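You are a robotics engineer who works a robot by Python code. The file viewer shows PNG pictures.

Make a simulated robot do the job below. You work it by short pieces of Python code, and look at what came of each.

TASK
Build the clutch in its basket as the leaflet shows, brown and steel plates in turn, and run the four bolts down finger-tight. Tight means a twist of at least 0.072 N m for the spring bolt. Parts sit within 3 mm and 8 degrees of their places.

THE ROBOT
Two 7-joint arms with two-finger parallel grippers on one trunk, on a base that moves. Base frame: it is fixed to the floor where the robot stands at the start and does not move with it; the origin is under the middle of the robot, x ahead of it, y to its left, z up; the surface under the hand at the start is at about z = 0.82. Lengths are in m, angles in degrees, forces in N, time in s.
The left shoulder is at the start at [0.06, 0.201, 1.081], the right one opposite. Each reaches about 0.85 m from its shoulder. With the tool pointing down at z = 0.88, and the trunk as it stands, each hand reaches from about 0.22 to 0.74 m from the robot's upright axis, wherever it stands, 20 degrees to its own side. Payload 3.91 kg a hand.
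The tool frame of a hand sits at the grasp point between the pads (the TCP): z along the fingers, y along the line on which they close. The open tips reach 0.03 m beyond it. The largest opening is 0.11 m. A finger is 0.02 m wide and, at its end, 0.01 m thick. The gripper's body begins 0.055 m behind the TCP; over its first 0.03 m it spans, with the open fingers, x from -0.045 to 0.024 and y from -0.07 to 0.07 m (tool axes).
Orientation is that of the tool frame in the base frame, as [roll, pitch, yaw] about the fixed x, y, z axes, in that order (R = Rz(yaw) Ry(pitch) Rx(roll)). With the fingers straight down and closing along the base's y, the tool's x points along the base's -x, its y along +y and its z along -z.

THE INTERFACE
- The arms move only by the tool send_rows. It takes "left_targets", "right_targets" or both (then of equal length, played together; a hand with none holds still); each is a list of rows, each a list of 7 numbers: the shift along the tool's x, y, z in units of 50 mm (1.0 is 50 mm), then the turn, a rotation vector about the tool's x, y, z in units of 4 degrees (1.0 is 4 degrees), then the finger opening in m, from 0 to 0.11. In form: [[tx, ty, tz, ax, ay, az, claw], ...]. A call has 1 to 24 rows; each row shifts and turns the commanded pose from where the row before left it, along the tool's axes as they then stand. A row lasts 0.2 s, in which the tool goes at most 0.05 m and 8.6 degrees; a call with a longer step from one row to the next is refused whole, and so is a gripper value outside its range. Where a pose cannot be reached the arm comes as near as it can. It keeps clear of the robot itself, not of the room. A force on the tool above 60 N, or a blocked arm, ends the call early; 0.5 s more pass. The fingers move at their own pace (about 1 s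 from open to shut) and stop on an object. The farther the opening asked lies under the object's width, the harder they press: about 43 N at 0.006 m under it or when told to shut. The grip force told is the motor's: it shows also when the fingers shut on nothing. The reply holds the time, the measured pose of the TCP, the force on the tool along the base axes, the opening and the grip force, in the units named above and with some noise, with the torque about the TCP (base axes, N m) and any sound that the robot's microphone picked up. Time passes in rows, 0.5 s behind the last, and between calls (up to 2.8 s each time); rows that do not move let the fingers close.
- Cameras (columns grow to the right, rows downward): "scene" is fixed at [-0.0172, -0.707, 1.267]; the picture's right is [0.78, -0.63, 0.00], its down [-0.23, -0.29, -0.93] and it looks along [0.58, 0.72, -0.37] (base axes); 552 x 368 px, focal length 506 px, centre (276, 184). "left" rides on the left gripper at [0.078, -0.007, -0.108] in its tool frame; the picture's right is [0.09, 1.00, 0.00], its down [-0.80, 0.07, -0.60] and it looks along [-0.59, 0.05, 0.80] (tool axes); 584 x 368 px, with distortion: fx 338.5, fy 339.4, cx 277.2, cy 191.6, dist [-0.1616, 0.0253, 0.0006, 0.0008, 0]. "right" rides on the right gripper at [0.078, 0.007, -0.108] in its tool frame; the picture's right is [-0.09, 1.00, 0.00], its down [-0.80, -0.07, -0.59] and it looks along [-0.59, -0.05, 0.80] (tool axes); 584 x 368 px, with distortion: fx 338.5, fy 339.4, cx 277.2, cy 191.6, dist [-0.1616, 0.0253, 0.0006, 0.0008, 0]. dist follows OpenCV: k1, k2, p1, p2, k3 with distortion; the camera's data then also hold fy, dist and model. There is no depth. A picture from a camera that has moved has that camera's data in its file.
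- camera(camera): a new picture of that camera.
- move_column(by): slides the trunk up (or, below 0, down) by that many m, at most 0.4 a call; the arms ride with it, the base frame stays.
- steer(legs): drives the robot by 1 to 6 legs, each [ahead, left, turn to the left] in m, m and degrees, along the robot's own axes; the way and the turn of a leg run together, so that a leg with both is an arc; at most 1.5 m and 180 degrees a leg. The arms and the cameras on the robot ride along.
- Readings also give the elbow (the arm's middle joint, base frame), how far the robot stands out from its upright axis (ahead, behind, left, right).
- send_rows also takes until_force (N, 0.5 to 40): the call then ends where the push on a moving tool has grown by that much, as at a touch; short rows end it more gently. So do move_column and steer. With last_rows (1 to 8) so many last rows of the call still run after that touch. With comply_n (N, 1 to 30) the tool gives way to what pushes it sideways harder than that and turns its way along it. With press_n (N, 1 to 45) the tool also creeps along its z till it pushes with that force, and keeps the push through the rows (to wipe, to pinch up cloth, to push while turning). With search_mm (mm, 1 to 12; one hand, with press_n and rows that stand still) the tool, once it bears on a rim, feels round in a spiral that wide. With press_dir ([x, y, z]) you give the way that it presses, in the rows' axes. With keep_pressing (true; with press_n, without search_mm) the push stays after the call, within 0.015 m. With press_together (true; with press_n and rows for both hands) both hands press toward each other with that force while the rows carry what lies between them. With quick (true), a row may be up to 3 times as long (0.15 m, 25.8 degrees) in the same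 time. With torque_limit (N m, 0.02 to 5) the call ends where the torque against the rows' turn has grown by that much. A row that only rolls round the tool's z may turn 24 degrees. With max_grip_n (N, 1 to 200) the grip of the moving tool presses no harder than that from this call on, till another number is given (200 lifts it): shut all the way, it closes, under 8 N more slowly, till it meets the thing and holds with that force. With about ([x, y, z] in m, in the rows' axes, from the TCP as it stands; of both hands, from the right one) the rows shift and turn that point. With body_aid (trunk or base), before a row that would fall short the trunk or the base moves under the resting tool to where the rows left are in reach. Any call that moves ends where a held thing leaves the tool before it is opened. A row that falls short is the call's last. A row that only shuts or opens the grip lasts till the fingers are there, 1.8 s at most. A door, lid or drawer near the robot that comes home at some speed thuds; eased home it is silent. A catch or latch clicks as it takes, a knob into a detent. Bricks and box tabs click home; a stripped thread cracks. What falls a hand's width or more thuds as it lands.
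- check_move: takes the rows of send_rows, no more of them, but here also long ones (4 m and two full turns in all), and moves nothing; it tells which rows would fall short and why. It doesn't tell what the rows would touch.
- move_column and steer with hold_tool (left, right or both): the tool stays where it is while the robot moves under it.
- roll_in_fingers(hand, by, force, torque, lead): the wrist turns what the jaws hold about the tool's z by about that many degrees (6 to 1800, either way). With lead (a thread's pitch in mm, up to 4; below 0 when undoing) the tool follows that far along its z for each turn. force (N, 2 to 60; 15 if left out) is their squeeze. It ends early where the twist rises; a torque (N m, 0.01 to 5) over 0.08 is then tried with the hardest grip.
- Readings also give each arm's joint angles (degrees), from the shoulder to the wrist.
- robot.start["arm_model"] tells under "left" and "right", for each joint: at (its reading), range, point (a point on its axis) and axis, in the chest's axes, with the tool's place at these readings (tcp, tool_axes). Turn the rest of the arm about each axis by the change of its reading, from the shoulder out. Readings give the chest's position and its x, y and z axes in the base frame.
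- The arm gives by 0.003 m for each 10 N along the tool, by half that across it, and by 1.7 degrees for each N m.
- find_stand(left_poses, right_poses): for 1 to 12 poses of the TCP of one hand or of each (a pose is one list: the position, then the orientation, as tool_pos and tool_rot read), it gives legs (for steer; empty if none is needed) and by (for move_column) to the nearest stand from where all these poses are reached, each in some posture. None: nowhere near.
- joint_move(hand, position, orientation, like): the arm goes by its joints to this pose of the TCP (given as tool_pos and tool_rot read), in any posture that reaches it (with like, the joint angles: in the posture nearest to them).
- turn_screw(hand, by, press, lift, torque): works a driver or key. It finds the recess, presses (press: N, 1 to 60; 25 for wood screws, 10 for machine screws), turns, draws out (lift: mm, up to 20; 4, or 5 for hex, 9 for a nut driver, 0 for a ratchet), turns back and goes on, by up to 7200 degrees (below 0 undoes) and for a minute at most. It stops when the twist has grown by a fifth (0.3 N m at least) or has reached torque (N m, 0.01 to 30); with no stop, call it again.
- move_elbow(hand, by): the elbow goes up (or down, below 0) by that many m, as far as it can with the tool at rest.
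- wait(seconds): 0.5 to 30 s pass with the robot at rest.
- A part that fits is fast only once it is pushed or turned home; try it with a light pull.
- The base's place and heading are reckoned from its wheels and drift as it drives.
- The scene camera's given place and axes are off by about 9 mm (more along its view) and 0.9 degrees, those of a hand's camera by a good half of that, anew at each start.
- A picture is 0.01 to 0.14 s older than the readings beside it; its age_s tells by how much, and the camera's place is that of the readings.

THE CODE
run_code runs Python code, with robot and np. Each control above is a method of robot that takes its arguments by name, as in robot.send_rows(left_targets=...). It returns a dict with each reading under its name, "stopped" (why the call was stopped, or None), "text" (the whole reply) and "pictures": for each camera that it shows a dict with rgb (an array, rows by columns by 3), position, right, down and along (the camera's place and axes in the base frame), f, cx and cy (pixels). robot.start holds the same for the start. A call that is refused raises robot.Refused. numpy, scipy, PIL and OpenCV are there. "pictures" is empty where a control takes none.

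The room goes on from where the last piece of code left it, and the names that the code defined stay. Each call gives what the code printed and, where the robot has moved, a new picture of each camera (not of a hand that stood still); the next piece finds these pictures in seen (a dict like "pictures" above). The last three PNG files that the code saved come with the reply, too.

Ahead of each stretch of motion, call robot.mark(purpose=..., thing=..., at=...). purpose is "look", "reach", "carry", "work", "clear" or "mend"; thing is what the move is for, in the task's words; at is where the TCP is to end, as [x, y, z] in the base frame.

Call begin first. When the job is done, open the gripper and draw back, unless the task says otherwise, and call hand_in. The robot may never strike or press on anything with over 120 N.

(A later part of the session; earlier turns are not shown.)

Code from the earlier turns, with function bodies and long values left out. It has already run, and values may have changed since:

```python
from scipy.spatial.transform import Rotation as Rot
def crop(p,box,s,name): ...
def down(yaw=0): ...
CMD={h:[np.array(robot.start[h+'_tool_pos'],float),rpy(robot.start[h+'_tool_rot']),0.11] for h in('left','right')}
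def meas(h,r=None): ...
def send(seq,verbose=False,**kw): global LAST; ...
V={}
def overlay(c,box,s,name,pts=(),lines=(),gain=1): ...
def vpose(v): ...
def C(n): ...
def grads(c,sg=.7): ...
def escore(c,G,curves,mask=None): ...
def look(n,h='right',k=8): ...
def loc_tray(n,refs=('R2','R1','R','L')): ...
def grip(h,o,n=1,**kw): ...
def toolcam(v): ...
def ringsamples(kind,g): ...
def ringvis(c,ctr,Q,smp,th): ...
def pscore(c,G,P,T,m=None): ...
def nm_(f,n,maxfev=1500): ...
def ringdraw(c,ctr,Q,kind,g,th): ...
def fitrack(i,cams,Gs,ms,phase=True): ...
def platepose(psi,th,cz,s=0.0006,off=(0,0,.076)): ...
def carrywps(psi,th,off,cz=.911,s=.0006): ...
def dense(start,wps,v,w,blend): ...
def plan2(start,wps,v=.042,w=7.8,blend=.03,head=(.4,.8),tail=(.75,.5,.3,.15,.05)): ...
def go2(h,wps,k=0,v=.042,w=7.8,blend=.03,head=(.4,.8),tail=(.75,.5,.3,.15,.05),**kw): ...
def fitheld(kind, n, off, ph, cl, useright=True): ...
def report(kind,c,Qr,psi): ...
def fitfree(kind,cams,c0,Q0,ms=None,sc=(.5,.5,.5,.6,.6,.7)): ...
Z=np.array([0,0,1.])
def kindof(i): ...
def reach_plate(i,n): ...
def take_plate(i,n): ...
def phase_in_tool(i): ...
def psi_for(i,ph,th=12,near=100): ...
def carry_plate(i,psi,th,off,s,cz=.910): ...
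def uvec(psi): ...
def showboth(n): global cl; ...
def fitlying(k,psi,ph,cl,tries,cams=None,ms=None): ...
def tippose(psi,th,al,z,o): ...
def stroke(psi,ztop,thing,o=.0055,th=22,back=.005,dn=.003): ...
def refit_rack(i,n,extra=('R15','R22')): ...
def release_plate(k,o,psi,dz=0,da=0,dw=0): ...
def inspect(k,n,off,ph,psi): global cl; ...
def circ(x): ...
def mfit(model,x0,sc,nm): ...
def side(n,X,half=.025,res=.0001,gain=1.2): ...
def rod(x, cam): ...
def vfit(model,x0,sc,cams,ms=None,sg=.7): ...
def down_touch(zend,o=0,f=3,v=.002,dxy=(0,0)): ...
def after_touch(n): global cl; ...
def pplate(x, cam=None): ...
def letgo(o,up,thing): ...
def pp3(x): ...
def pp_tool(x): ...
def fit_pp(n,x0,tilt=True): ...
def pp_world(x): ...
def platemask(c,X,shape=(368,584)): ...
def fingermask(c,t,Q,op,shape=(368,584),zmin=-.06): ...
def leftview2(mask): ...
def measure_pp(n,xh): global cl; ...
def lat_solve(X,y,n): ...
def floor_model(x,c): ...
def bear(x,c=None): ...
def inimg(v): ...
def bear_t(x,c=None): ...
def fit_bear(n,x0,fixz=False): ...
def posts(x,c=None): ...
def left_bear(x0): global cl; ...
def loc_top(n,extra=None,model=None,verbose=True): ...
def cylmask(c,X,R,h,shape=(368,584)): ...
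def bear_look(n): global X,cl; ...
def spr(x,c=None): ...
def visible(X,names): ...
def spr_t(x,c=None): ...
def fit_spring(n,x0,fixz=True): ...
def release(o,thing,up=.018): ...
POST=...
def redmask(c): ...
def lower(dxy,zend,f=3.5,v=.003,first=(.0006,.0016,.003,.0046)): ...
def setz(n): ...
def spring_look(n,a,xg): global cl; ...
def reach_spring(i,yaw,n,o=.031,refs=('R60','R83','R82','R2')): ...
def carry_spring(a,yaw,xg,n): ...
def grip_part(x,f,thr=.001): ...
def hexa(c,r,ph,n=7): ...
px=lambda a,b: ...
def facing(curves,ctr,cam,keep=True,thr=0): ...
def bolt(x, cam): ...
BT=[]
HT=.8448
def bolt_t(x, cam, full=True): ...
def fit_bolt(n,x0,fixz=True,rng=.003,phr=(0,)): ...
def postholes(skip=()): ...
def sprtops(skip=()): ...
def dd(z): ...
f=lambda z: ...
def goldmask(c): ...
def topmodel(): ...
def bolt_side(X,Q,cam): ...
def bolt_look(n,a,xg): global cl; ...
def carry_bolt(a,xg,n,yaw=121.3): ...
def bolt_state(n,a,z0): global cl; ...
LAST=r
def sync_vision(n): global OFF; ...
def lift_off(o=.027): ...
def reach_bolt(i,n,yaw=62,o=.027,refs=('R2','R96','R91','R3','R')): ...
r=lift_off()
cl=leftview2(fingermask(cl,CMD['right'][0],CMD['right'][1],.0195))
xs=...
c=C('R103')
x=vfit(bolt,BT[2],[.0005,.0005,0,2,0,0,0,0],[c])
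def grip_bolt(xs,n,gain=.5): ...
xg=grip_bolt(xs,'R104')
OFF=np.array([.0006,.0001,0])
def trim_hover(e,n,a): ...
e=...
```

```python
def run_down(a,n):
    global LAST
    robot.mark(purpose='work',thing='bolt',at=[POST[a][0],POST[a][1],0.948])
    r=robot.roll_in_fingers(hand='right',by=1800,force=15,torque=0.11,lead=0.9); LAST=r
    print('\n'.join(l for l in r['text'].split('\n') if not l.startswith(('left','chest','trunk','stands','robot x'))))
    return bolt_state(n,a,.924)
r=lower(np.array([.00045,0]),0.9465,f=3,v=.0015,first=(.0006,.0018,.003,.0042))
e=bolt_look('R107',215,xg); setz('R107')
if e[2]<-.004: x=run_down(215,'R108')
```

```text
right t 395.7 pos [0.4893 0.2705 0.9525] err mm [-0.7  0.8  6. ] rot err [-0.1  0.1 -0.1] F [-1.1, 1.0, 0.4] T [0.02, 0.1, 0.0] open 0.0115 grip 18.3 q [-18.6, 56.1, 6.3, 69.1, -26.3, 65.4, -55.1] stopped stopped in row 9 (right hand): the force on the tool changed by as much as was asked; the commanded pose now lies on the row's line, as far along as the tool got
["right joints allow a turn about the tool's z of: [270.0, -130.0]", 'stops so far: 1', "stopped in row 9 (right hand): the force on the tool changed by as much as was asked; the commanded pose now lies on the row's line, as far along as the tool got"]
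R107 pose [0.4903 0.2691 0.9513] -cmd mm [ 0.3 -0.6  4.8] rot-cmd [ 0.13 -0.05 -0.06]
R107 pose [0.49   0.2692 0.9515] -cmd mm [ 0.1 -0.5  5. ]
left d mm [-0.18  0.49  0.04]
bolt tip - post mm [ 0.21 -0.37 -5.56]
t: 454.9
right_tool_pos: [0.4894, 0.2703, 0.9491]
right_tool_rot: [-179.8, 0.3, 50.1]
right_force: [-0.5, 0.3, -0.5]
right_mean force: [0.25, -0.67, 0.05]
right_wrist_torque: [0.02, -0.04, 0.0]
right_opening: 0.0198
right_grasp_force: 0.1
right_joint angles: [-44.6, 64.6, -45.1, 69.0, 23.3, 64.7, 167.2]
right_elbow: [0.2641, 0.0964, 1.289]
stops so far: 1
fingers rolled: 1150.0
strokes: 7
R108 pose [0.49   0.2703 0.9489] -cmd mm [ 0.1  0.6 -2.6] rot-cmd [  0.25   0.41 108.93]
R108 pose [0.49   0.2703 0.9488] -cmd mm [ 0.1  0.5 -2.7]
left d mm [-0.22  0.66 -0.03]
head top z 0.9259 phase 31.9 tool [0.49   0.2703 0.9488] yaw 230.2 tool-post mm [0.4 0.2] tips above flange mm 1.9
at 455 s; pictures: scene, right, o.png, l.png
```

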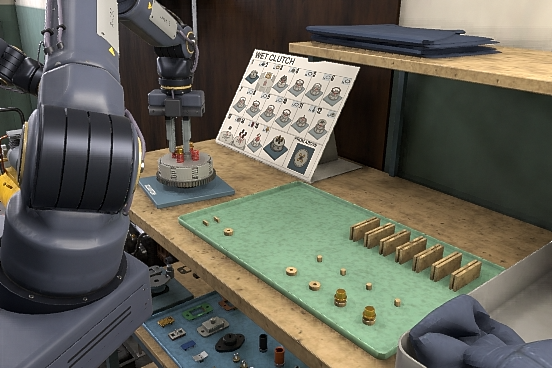

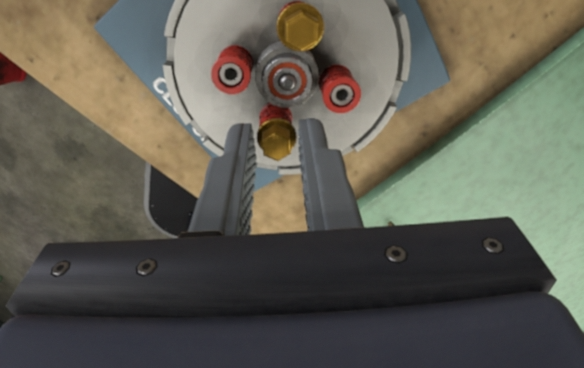

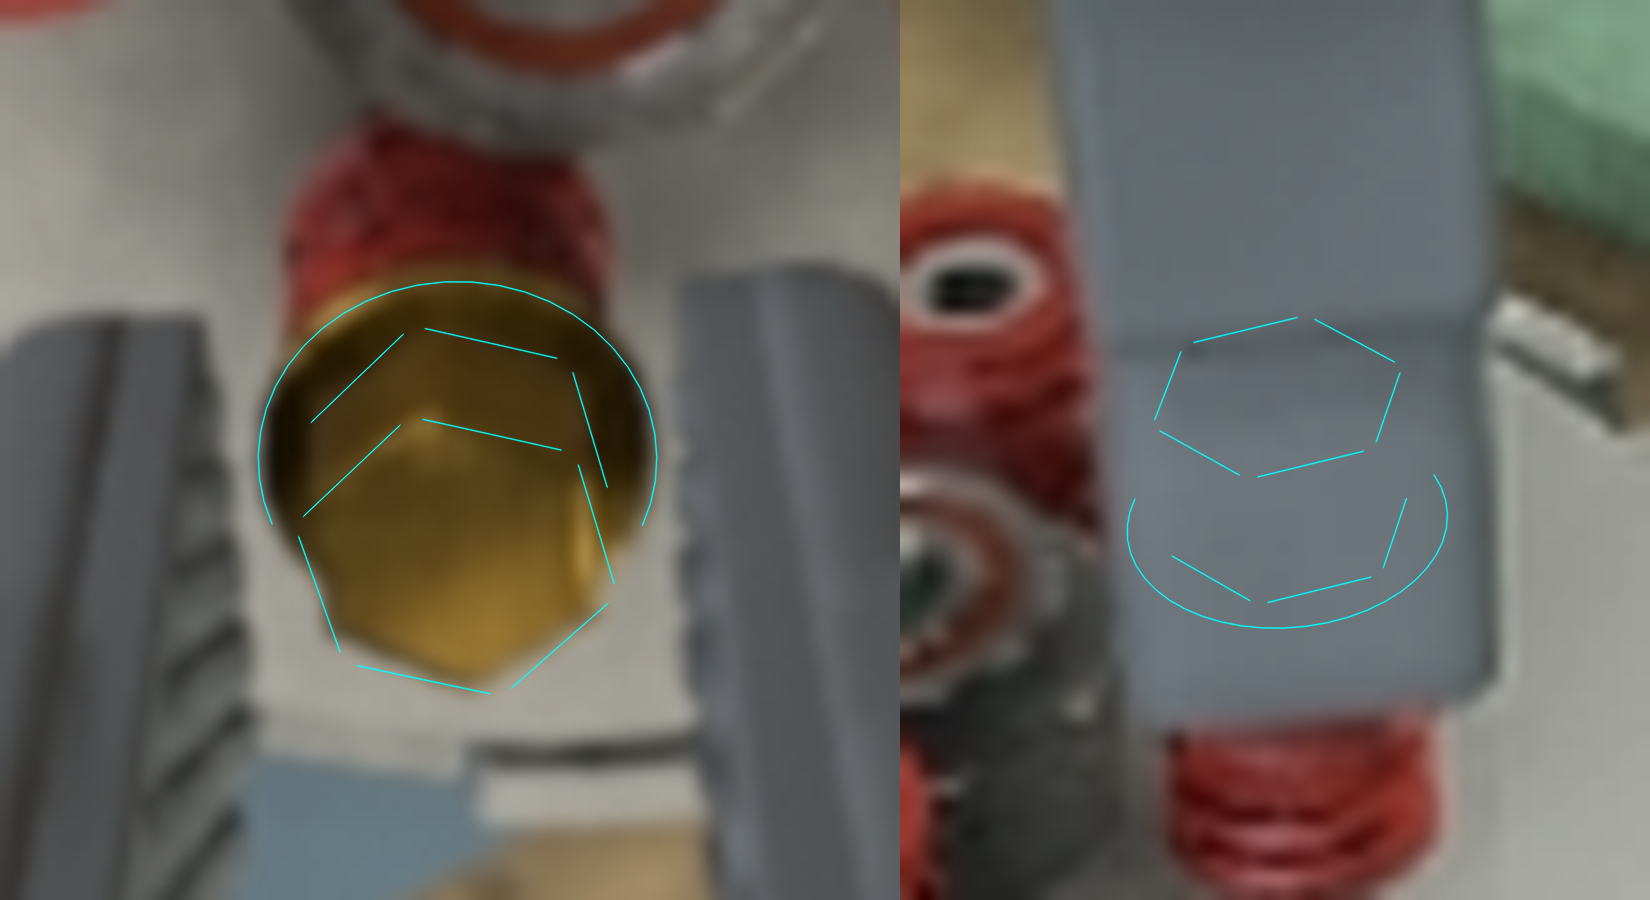

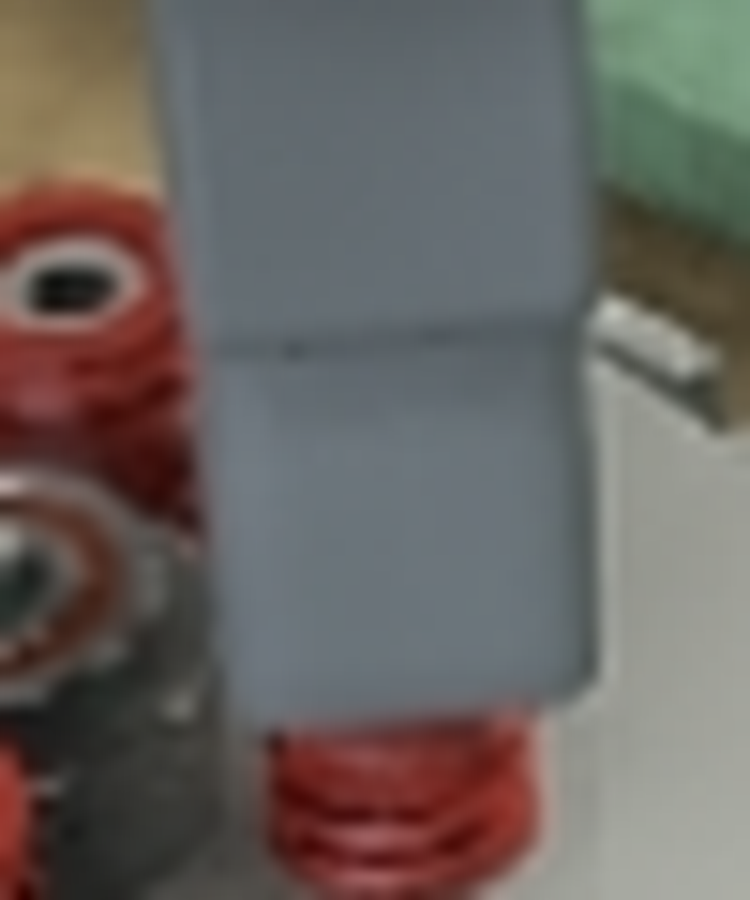

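```python
x=run_down(215,'R109')
```

```text
t: 486.5
right_tool_pos: [0.4912, 0.2687, 0.9476]
right_tool_rot: [-179.4, -0.3, 163.7]
right_force: [0.0, -0.4, 0.6]
right_mean force: [-0.23, -0.53, -0.08]
right_wrist_torque: [-0.02, 0.01, -0.01]
right_opening: 0.0198
right_grasp_force: 0.0
right_joint angles: [-32.4, 58.3, -19.8, 68.2, -2.1, 62.9, 68.3]
right_elbow: [0.3246, 0.0528, 1.3008]
stops so far: 1
fingers rolled: 285.0
strokes: 4
stopped: the twist at the wrist rose to the torque asked for
R109 pose [0.4905 0.2707 0.9475] -cmd mm [ 0.6  1.  -4. ] rot-cmd [  -0.79   -0.35 -137.66]
R109 pose [0.4905 0.2706 0.9475] -cmd mm [ 0.5  0.9 -3.9]
left d mm [-0.13  0.48 -0.05]
head top z 0.9237 phase 24.1 tool [0.4905 0.2706 0.9475] yaw 343.5 tool-post mm [0.8 0.5] tips above flange mm 2.8
at 487 s; pictures: scene, right, o.png, l.png
```

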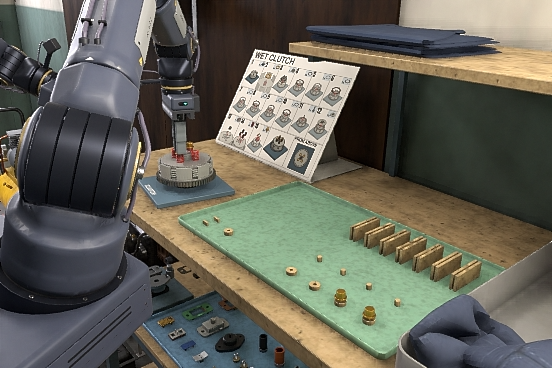

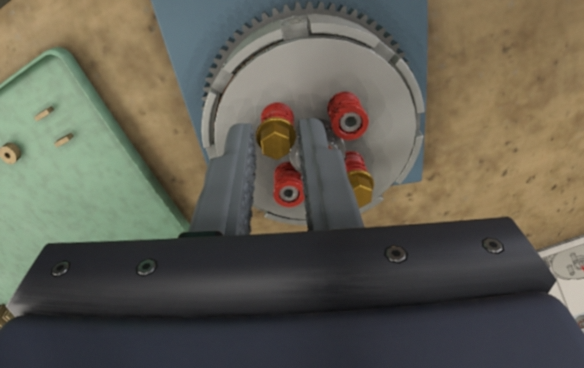

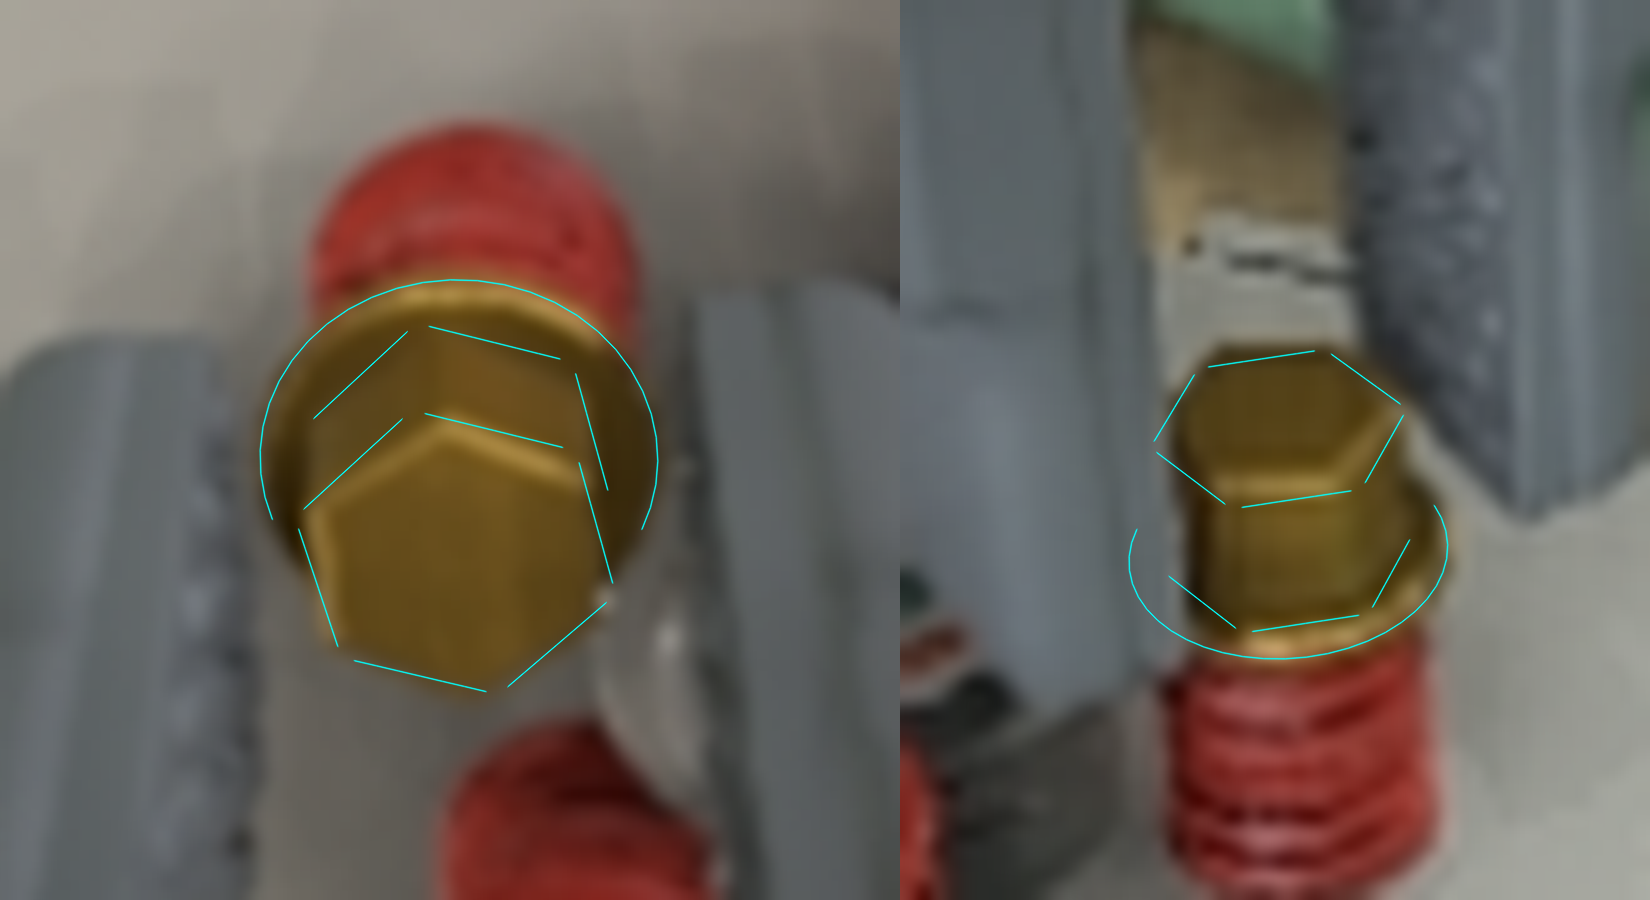

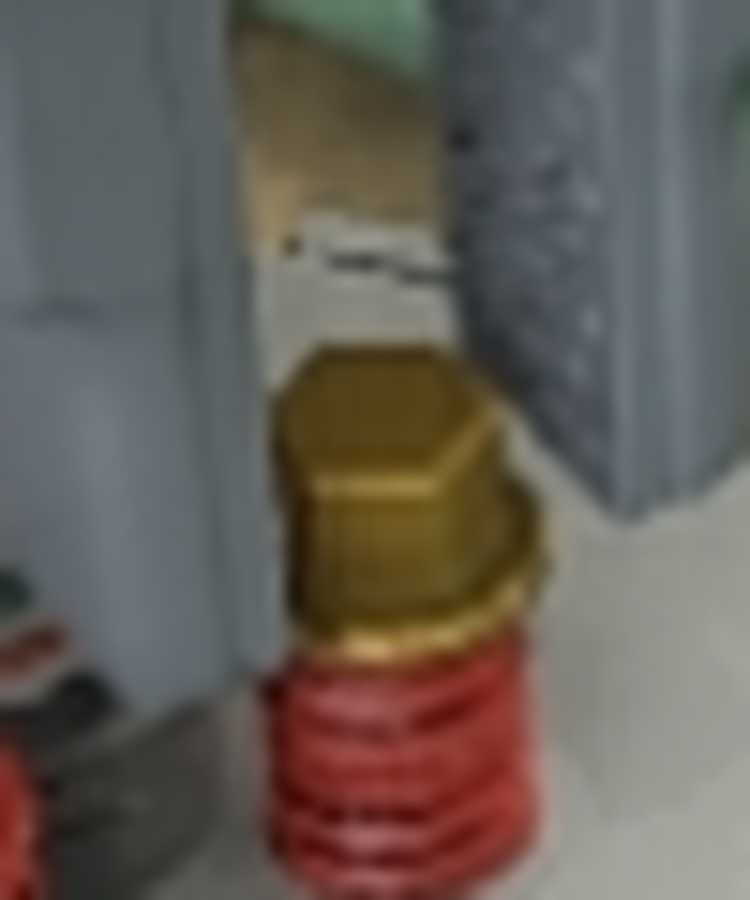

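```python
DONE=[35,215]
sync_vision('R109')
r=lift_off()
if not r['stopped']:
    xs=reach_bolt(2,'R110',refs=('R2','R96','R103','R104','R'))
    c=C('R110'); x=vfit(bolt,BT[3],[.0005,.0005,0,2,0,0,0,0],[c]); print('bolt 4',x[:4]); BT[3]=x
```

```text
right t 487.6 pos [0.4904 0.2708 0.9685] err mm [-0.1  0.2  1. ] rot err [0.  0.1 0.2] F [0.5, -0.7, 0.8] T [-0.01, 0.0, 0.0] open 0.0198 grip 0.1 q [-33.0, 56.7, -19.9, 67.3, -2.2, 65.5, 68.3] stopped None
["right joints allow a turn about the tool's z of: [130.0, -270.0]", 'stops so far: 1']
right t 492.5 pos [ 0.4674 -0.2621  0.8653] err mm [-0.2 -1.5 -3.3] rot err [ 0.4 -0.1  0.1] F [0.0, 0.4, 0.2] T [0.02, -0.04, 0.02] open 0.0268 grip 0.0 q [33.9, 21.5, -19.1, 118.2, -11.8, 26.1, -72.7] stopped None
["right joints allow a turn about the tool's z of: [310.0, -140.0]", 'stops so far: 1']
R110 87 res 0.31 pose [ 0.467  -0.2628  0.8661] -cmd mm [-0.7 -2.2 -2.5] rot-cmd [ 0.41 -0.09  0.13]
bolt head in tool mm [-2.43  0.83 21.34] phase 28.1
bolt 4 [  0.4689  -0.3157   0.8448 -28.8391]
at 493 s; pictures: scene, right, o.png
```

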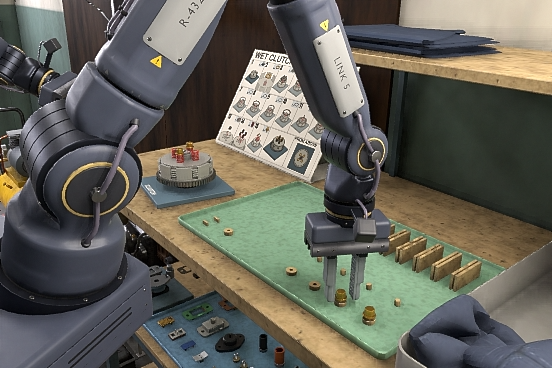

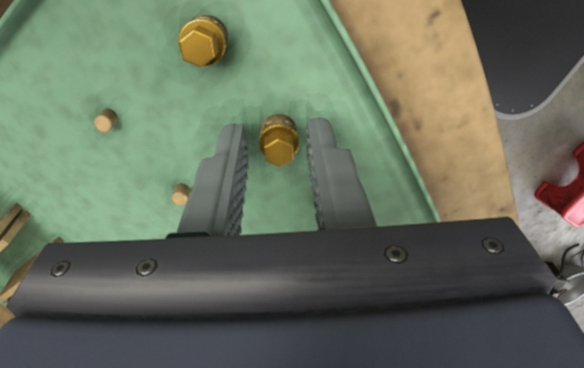

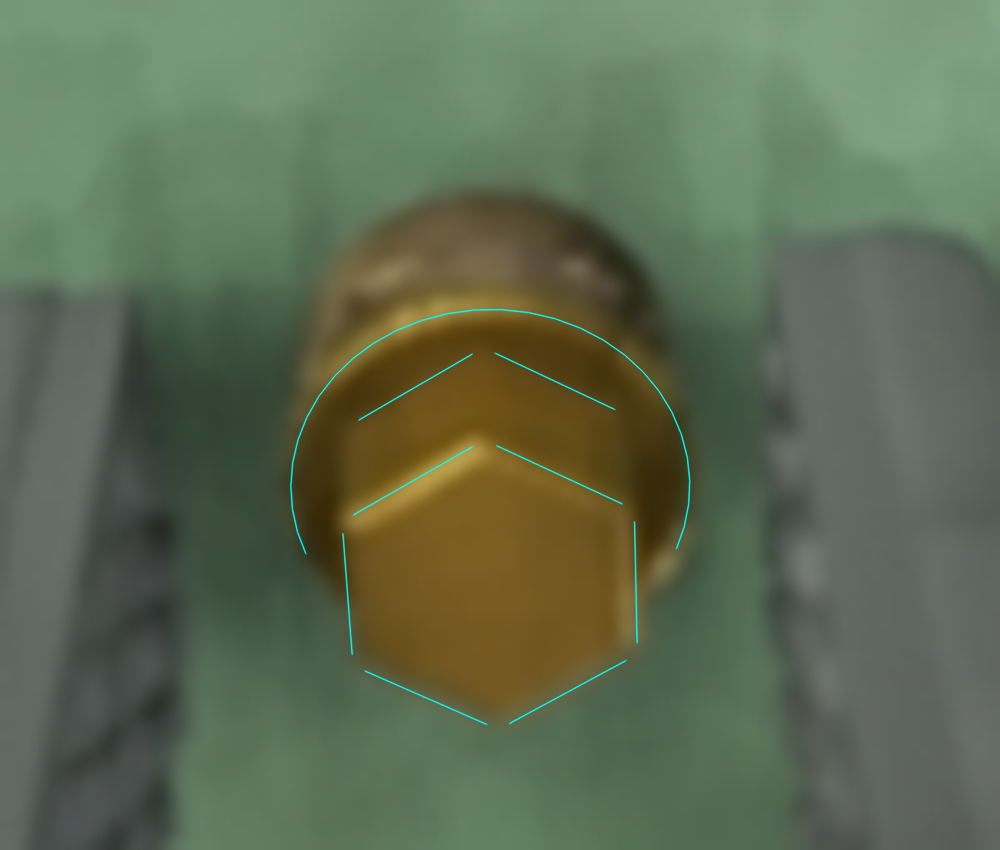

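```python
def grip_bolt(xs,n,gain=.5,refs=('R2','R110','R103','R')):
    p,Q,o=CMD['right']; d=np.array([xs[0]*gain,xs[1]*gain,(xs[2]-.0232)*.7])
    if np.linalg.norm(d)>.0006:
        p1=p+Q.apply(d); r=send({'right':[(p1,Q,o),(p1,Q,0)]},max_grip_n=22)
    else: r=grip('right',0.0,max_grip_n=22)
    look(n); loc_tray(n,refs=refs); t,Q=vpose(V[n]); z=t[2]-HT
    tc=toolcam(V[n]); G=grads(V[n],.8)
    def mod(x): 
        cs_=bolt_t(np.array([x,0,z,30]),tc); return [cu for cu in cs_[:-1] if np.abs(cu[:,1]).mean()<.005]+[cs_[-1][np.abs(cs_[-1][:,1])<.0055]]
    xx=np.arange(-.003,.003,.00005); sc=[escore(tc,G,mod(x)) for x in xx]; x=xx[np.argmax(sc)]
    xg=np.array([x,0,z,30]); print('held at',np.round(xg[:3]*1e3,2)); overlay(tc,(230,95,330,180),10,'/tmp/g.png',lines=bolt_t(xg,tc)); return xg
xg=grip_bolt(xs,'R111',gain=.6)
if LAST['right_opening']>.010 and abs(xg[0])<.0013:
    OFF=np.array([.0001,-.0002,0])
    e=carry_bolt(305,xg,'R112')
    if not LAST['stopped'] and .0006<np.linalg.norm(e[:2])<.004: e=trim_hover(e,('R112','R113'),305)
```

```text
right t 494.2 pos [ 0.4691 -0.2594  0.8664] err mm [ 1.3 -0.3 -3.5] rot err [0.4 0.1 0.1] F [-0.5, -0.3, 0.4] T [-0.02, 0.0, 0.01] open 0.0117 grip 18.8 q [33.2, 21.4, -19.3, 118.0, -12.2, 26.7, -71.9] stopped None
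["right joints allow a turn about the tool's z of: [310.0, -140.0]", 'stops so far: 1']
R111 113 res 0.26 pose [ 0.4683 -0.2613  0.8672] -cmd mm [ 0.4 -2.2 -2.7] rot-cmd [0.38 0.15 0.02]
held at [-0.05  0.   22.39]
right t 499.7 pos [0.5226 0.2646 0.9596] err mm [-1.7  0.5 -0.4] rot err [ 0.4 -0.1  0.3] F [-0.2, 0.5, 0.5] T [0.0, 0.02, -0.04] open 0.0116 grip 18.1 q [-16.5, 57.1, 5.6, 63.6, -25.3, 68.2, -60.1] stopped None
["right joints allow a turn about the tool's z of: [270.0, -120.0]", 'stops so far: 1']
R112 pose [0.5232 0.2633 0.9597] -cmd mm [-1.1 -0.8 -0.3] rot-cmd [0.4 0.  0.1]
R112 pose [0.5229 0.2632 0.9587] -cmd mm [-1.4 -0.9 -1.3]
left d mm [-0.07  0.52  0.02]
bolt tip - post mm [-1.52 -0.35  2.22]
right t 500.5 pos [0.5242 0.2638 0.9613] err mm [-1.1 -0.5  1.5] rot err [ 0.4 -0.   0.2] F [-0.4, 0.8, 0.0] T [0.01, -0.01, 0.02] open 0.0116 grip 19.0 q [-16.4, 57.3, 5.6, 63.0, -25.2, 68.6, -60.3] stopped None
["right joints allow a turn about the tool's z of: [270.0, -120.0]", 'stops so far: 1']
R113 pose [0.5252 0.2636 0.9601] -cmd mm [-0.1 -0.7  0.3] rot-cmd [0.32 0.03 0.19]
R113 pose [0.525  0.2635 0.9597] -cmd mm [-0.3 -0.8 -0.1]
left d mm [-0.05  0.53 -0.07]
bolt tip - post mm [ 0.54 -0.16  3.22]
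at 500 s; pictures: scene, right, g.png, o.png, l.png
```

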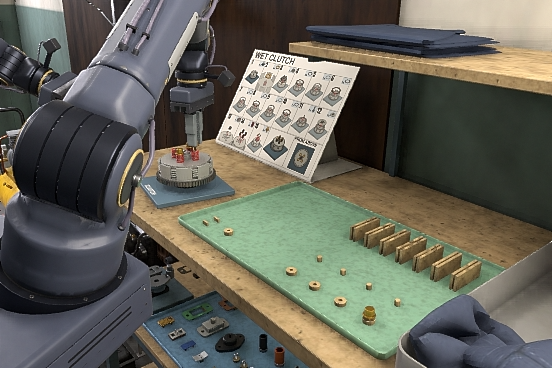

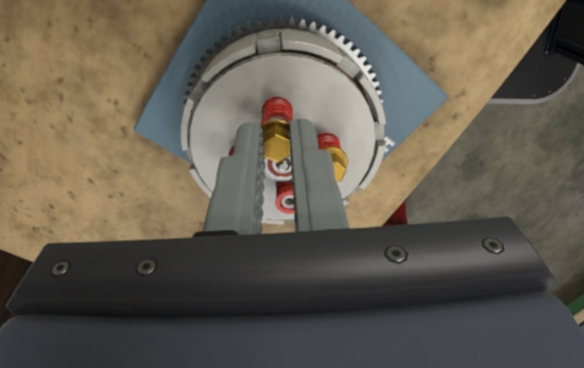

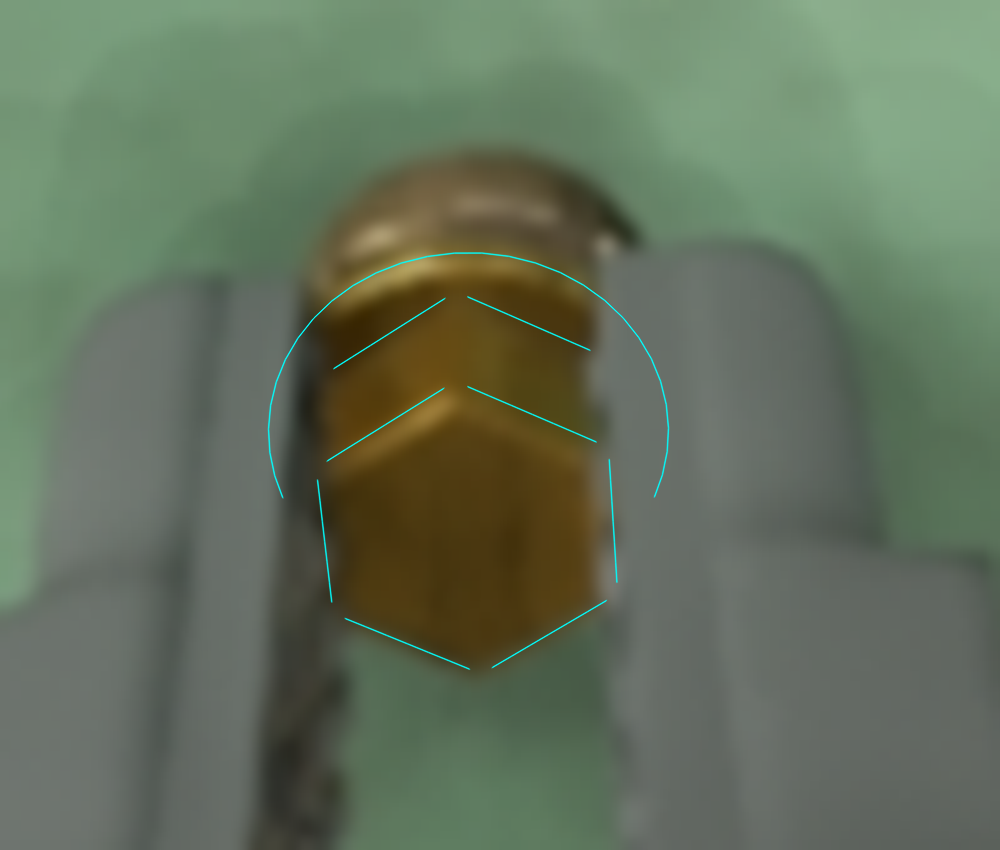

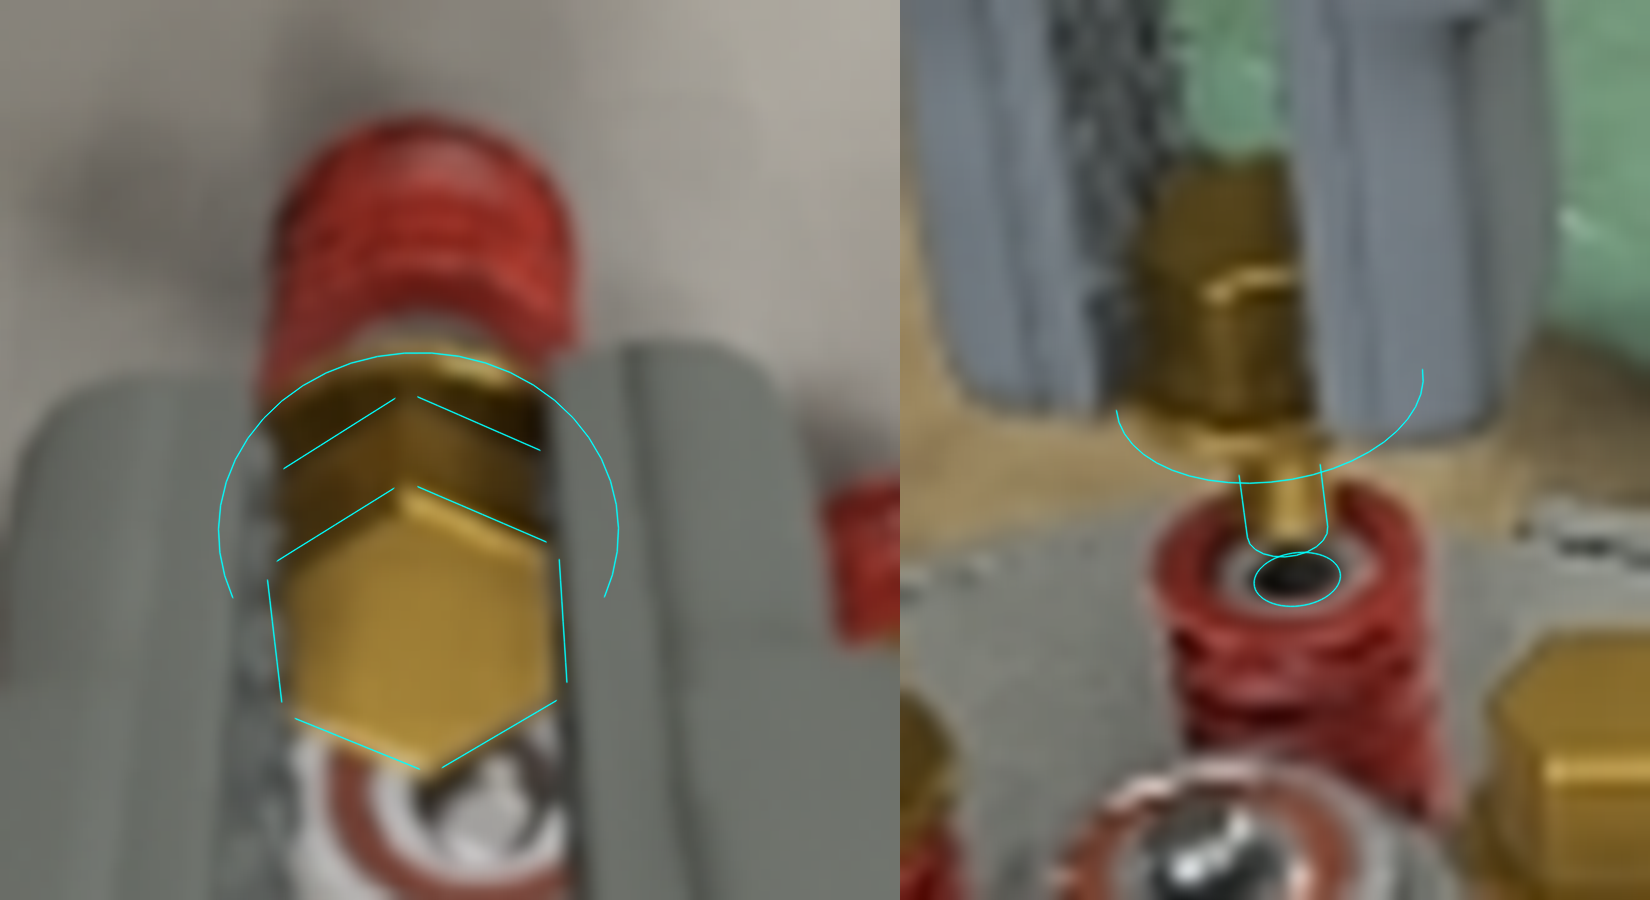

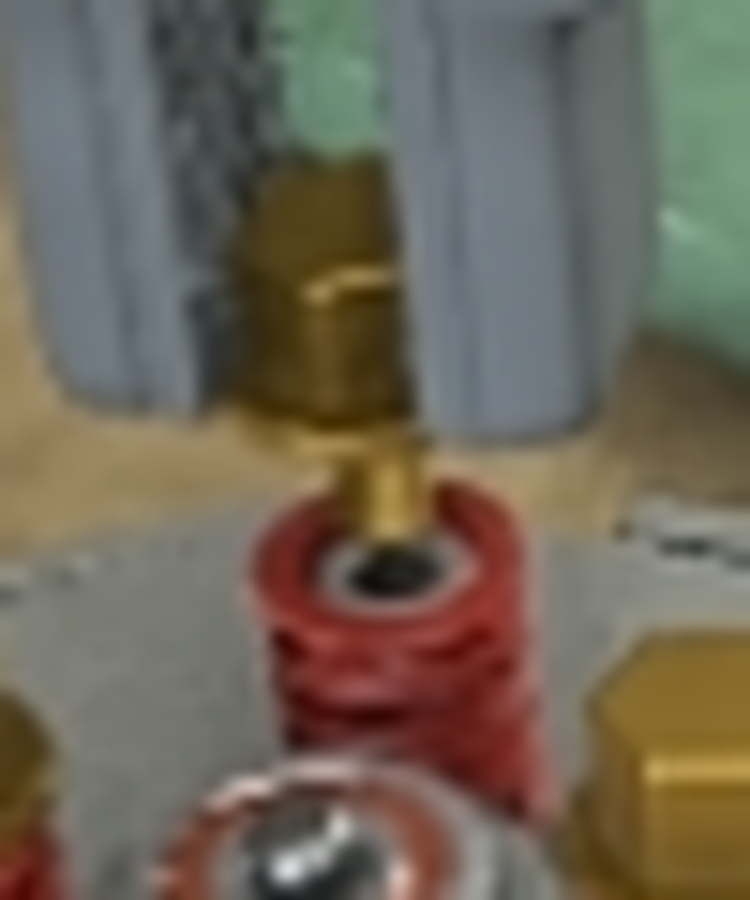

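```python
def lower(dxy,zend,f=3.5,v=.003,first=(.0006,.0016,.003,.0046),fix=None):
    p,Q,o=CMD['right']; d=np.r_[dxy[:2],0]; Q=Q if fix is None else Rot.from_rotvec(np.radians(fix))*Q
    seq=[(p+d*s-Z*z,Q,0) for s,z in zip((.7,1,1,1),first)]
    z0=p[2]-first[-1]; k=max(1,int(np.ceil((z0-zend)/v)))
    seq+=[(np.r_[(p+d)[:2],z],Q,0) for z in np.linspace(z0,zend,k+1)[1:]]
    return send({'right':seq},until_force=f)
r=lower(np.array([-.0003,.0002]),0.9465,f=3,v=.0015,first=(.0006,.0018,.003,.0042),fix=[-.3,0,0])
e=bolt_look('R114',305,xg); setz('R114')
if e[2]<-.004:
    x=run_down(305,'R115')
    if not LAST['stopped'] and x[2]<.9275: x=run_down(305,'R116')
```

```text
right t 502.9 pos [0.5233 0.2631 0.9507] err mm [-1.7 -1.4  4.2] rot err [ 0.7 -0.   0.2] F [0.6, -0.8, -1.0] T [0.0, 0.0, -0.01] open 0.0116 grip 19.2 q [-16.2, 57.9, 5.5, 63.6, -25.4, 67.4, -60.1] stopped stopped in row 10 (right hand): the force on the tool changed by as much as was asked; the commanded pose now lies on the row's line, as far along as the tool got
["right joints allow a turn about the tool's z of: [270.0, -120.0]", 'stops so far: 1', "stopped in row 10 (right hand): the force on the tool changed by as much as was asked; the commanded pose now lies on the row's line, as far along as the tool got"]
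R114 pose [0.5243 0.2638 0.951 ] -cmd mm [-0.7 -0.7  4.5] rot-cmd [0.63 0.14 0.25]
R114 pose [0.5243 0.2637 0.9505] -cmd mm [-0.7 -0.8  4. ]
left d mm [-0.03  0.36  0.06]
bolt tip - post mm [-0.27  0.05 -6.01]
t: 561.4
right_tool_pos: [0.5232, 0.2643, 0.9475]
right_tool_rot: [180.0, 0.3, 50.6]
right_force: [0.2, -0.8, 0.0]
right_mean force: [0.28, -0.35, -0.24]
right_wrist_torque: [0.01, 0.0, 0.03]
right_opening: 0.0197
right_grasp_force: 0.0
right_joint angles: [-39.2, 65.6, -43.3, 63.2, 21.1, 66.8, 165.7]
right_elbow: [0.2947, 0.0918, 1.2771]
stops so far: 1
fingers rolled: 1150.0
strokes: 7
R115 pose [0.5243 0.2645 0.9473] -cmd mm [-0.7 -0.1 -3.2] rot-cmd [  0.18   0.61 109.35]
R115 pose [0.5243 0.2645 0.9473] -cmd mm [-0.7 -0.  -3.2]
left d mm [-0.23  0.69 -0.11]
head top z 0.9253 phase 33.1 tool [0.5243 0.2645 0.9473] yaw 230.7 tool-post mm [-0.1  0.5] tips above flange mm 0.9
t: 593.1
right_tool_pos: [0.5234, 0.2639, 0.9476]
right_tool_rot: [179.7, -0.2, 160.2]
right_force: [0.2, -0.2, -0.4]
right_mean force: [0.13, -0.45, 0.06]
right_wrist_torque: [0.01, 0.01, 0.0]
right_opening: 0.0198
right_grasp_force: 0.0
right_joint angles: [-28.7, 59.6, -19.8, 63.6, -2.1, 64.3, 68.7]
right_elbow: [0.3368, 0.0494, 1.29]
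stops so far: 1
fingers rolled: 285.0
strokes: 4
stopped: the twist at the wrist rose to the torque asked for
R116 pose [0.5239 0.2641 0.9472] -cmd mm [-1.1 -0.4 -3.3] rot-cmd [   0.24   -0.08 -141.19]
R116 pose [0.5239 0.2641 0.9472] -cmd mm [-1.1 -0.4 -3.3]
left d mm [-0.08  0.43 -0.13]
head top z 0.9238 phase 22.5 tool [0.5239 0.2641 0.9472] yaw 340.1 tool-post mm [-0.5  0.2] tips above flange mm 2.4
at 593 s; pictures: scene, right, o.png, l.png
```

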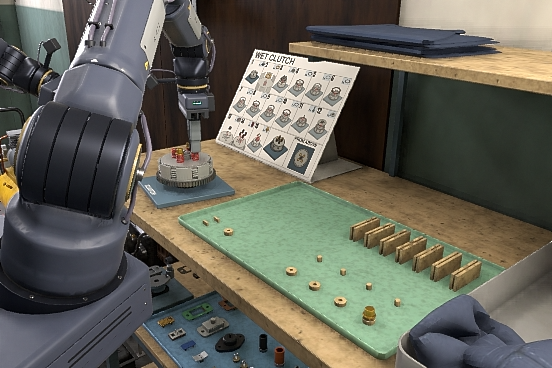

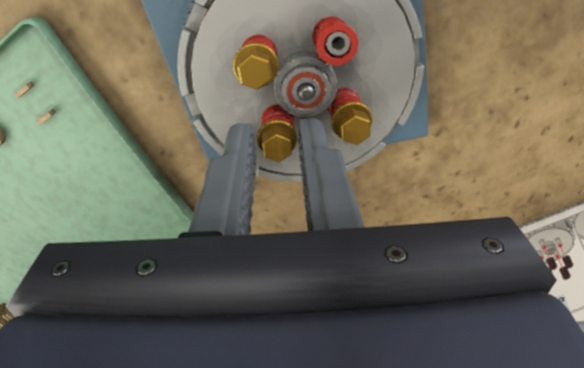

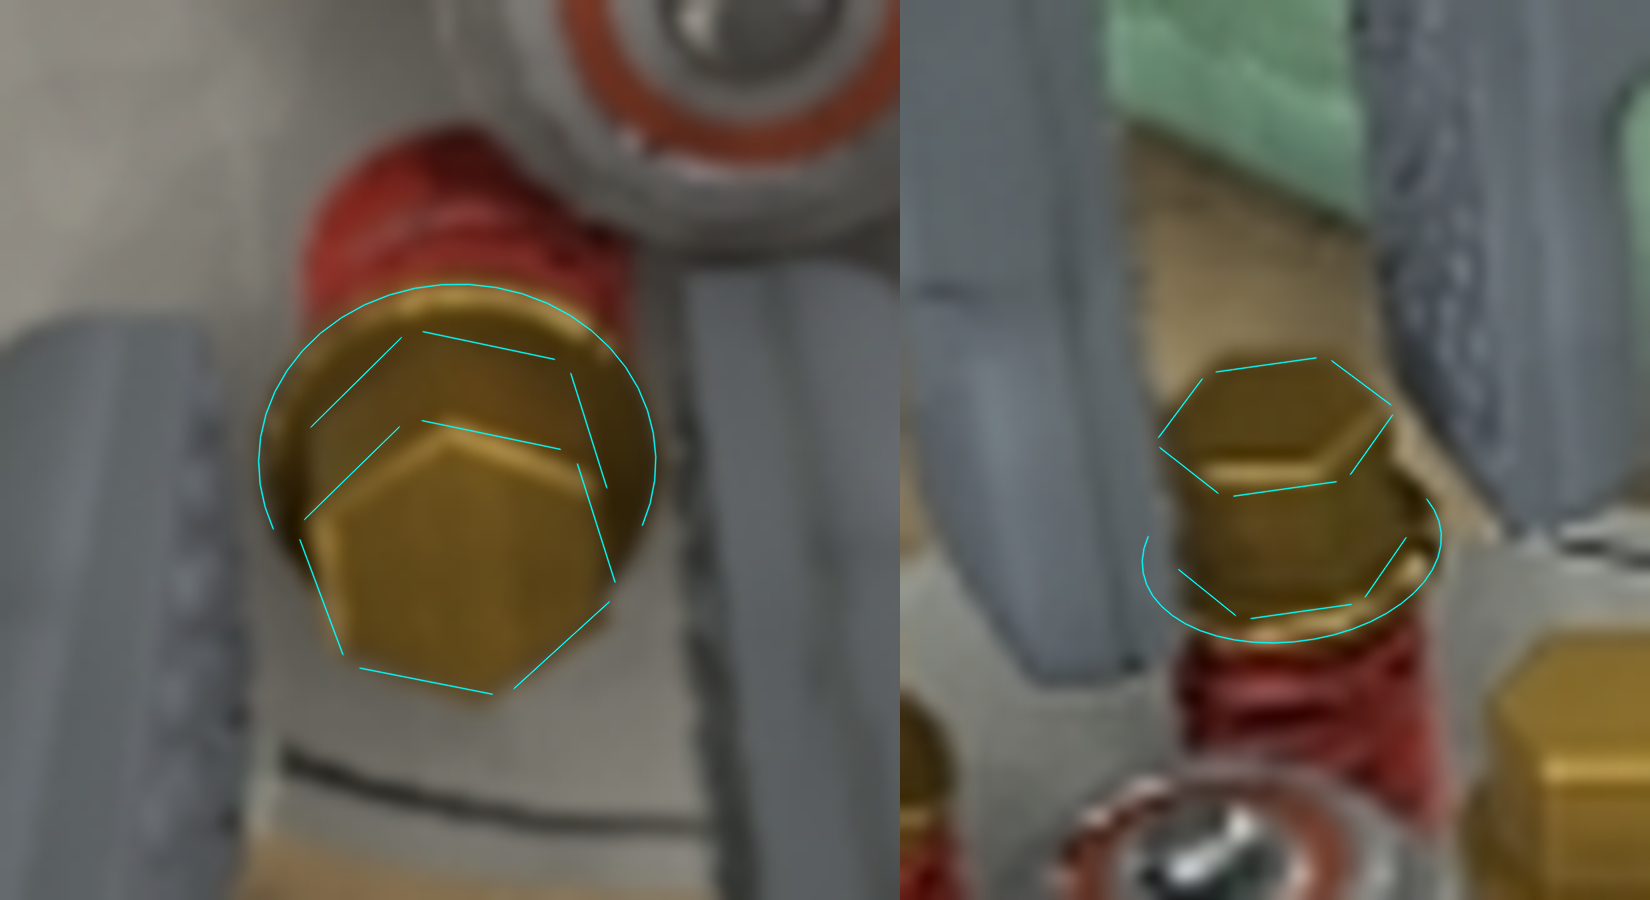

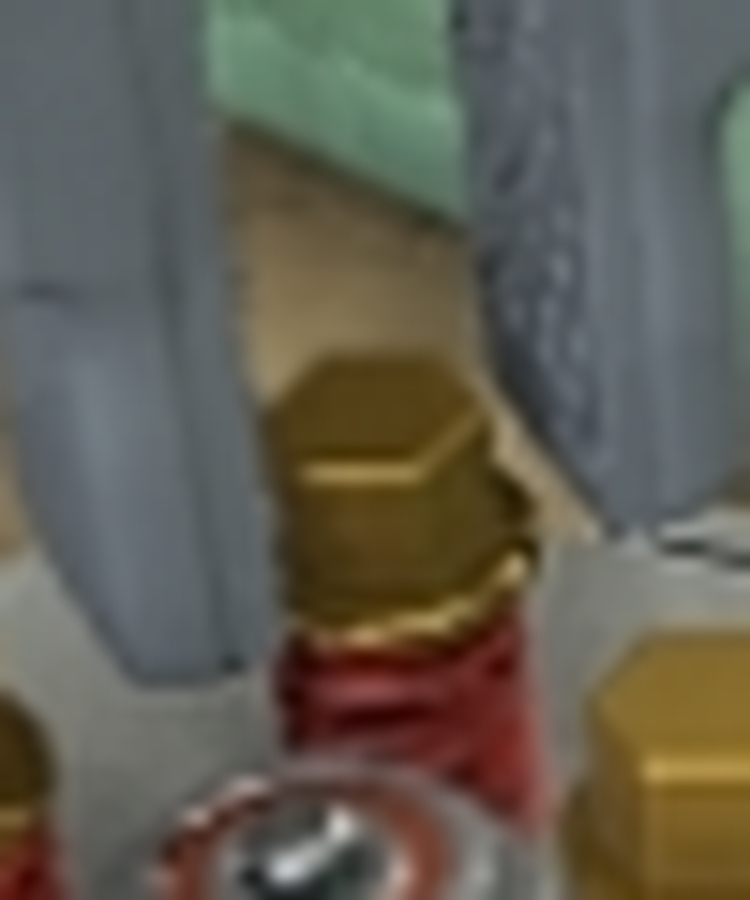

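```python
DONE=[35,215,305]
sync_vision('R116')
r=lift_off()
OFF=np.array([-.0003,-.0014,-.0014])
if not r['stopped']: xs=reach_bolt(3,'R117',refs=('R2','R110','R111','R70','R71','R'))
```

```text
right t 594.1 pos [0.523  0.2639 0.9702] err mm [-0.9 -0.2  3. ] rot err [0.1 0.  0. ] F [-0.8, -0.4, 1.1] T [-0.01, 0.02, 0.01] open 0.0198 grip 0.0 q [-29.4, 58.0, -19.9, 62.6, -2.2, 67.1, 68.8] stopped None
["right joints allow a turn about the tool's z of: [130.0, -260.0]", 'stops so far: 1']
right t 599.1 pos [ 0.4716 -0.3132  0.8736] err mm [2.4 1.1 3.6] rot err [ 0.2  0.4 -0.3] F [-0.4, -0.6, -0.5] T [-0.01, 0.01, 0.0] open 0.0267 grip 0.1 q [40.8, 21.3, -19.6, 112.8, -6.8, 30.3, -84.3] stopped None
["right joints allow a turn about the tool's z of: [320.0, -130.0]", 'stops so far: 1']
R117 63 res 0.45 pose [ 0.4704 -0.315   0.8729] -cmd mm [ 1.2 -0.8  2.9] rot-cmd [0.24 0.4  0.  ]
bolt head in tool mm [ 1.37  1.11 28.09] phase 31.5
at 599 s; pictures: scene, right, o.png
```

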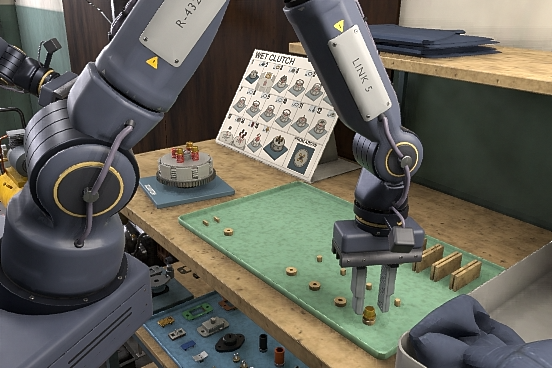

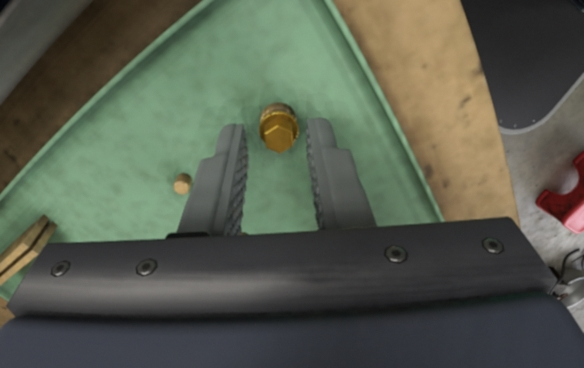

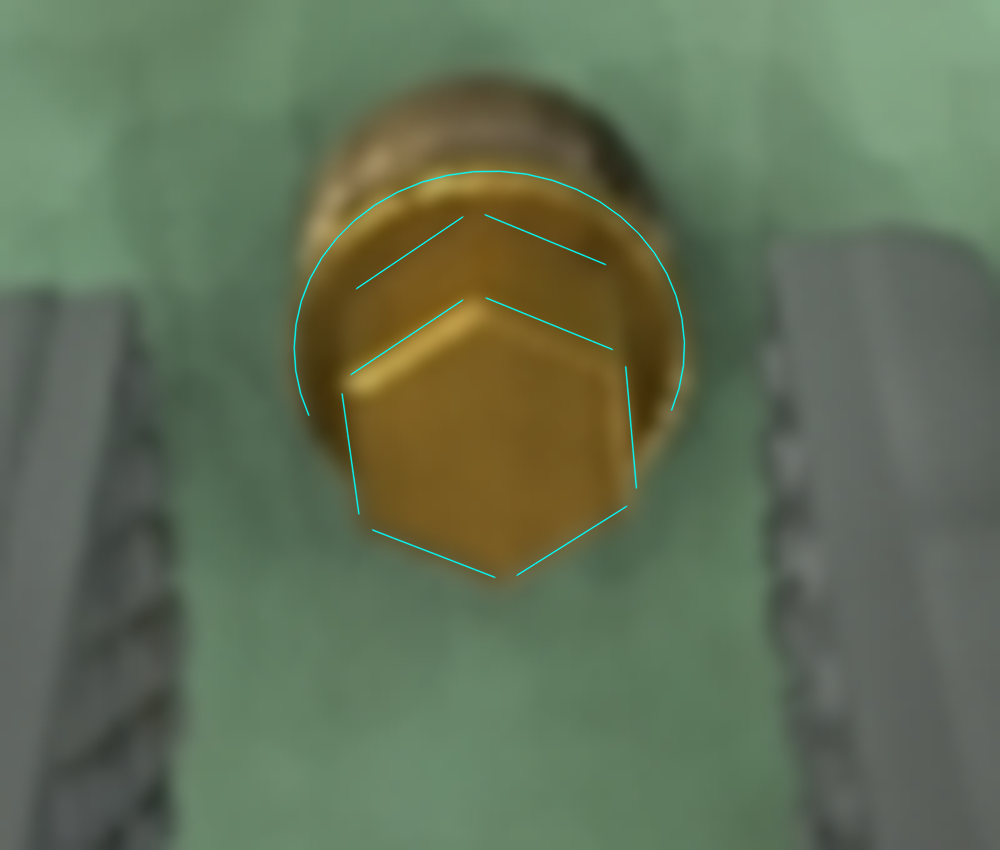

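```python
p,Q,o=CMD['right']; p1=p+Q.apply([xs[0]*.8,xs[1]*.8,xs[2]-.0232])
robot.mark(purpose='reach',thing='bolt',at=list(p1))
r=send({'right':[(p+(p1-p)*.6,Q,o),(p1,Q,o)]})
look('R118'); loc_tray('R118',refs=('R117','R110','R111','R70')); t,Q=vpose(V['R118']); xs=fit_bolt('R118',[0,0,t[2]-HT,30])
if abs(xs[2]-.0232)<.0015:
    xg=grip_bolt(xs,'R119',gain=.6,refs=('R117','R118','R110','R70'))
```

```text
right t 599.8 pos [ 0.4692 -0.3153  0.8687] err mm [ 1.3 -0.5  3.6] rot err [ 0.1  0.4 -0.3] F [-0.2, 0.0, -0.1] T [0.02, 0.02, -0.01] open 0.0267 grip 0.1 q [41.5, 21.8, -19.4, 113.0, -6.5, 29.5, -84.9] stopped None
["right joints allow a turn about the tool's z of: [320.0, -130.0]", 'stops so far: 1']
R118 74 res 0.34 pose [ 0.4682 -0.3164  0.8685] -cmd mm [ 0.3 -1.5  3.4] rot-cmd [ 0.23  0.52 -0.01]
bolt head in tool mm [-1.07 -0.24 23.7 ] phase 30.2
right t 601.5 pos [ 0.4689 -0.314   0.8674] err mm [0.6 0.3 2.6] rot err [-0.3  0.1  0. ] F [0.0, -0.9, 2.2] T [0.0, 0.02, -0.02] open 0.0114 grip 19.1 q [41.0, 21.9, -19.7, 113.1, -7.0, 29.2, -84.4] stopped None
["right joints allow a turn about the tool's z of: [320.0, -130.0]", 'stops so far: 1']
R119 83 res 0.24 pose [ 0.4688 -0.3156  0.8678] -cmd mm [ 0.5 -1.2  3. ] rot-cmd [-0.2   0.3   0.13]
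held at [-0.25  0.   22.97]
at 601 s; pictures: scene, right, o.png, g.png
```

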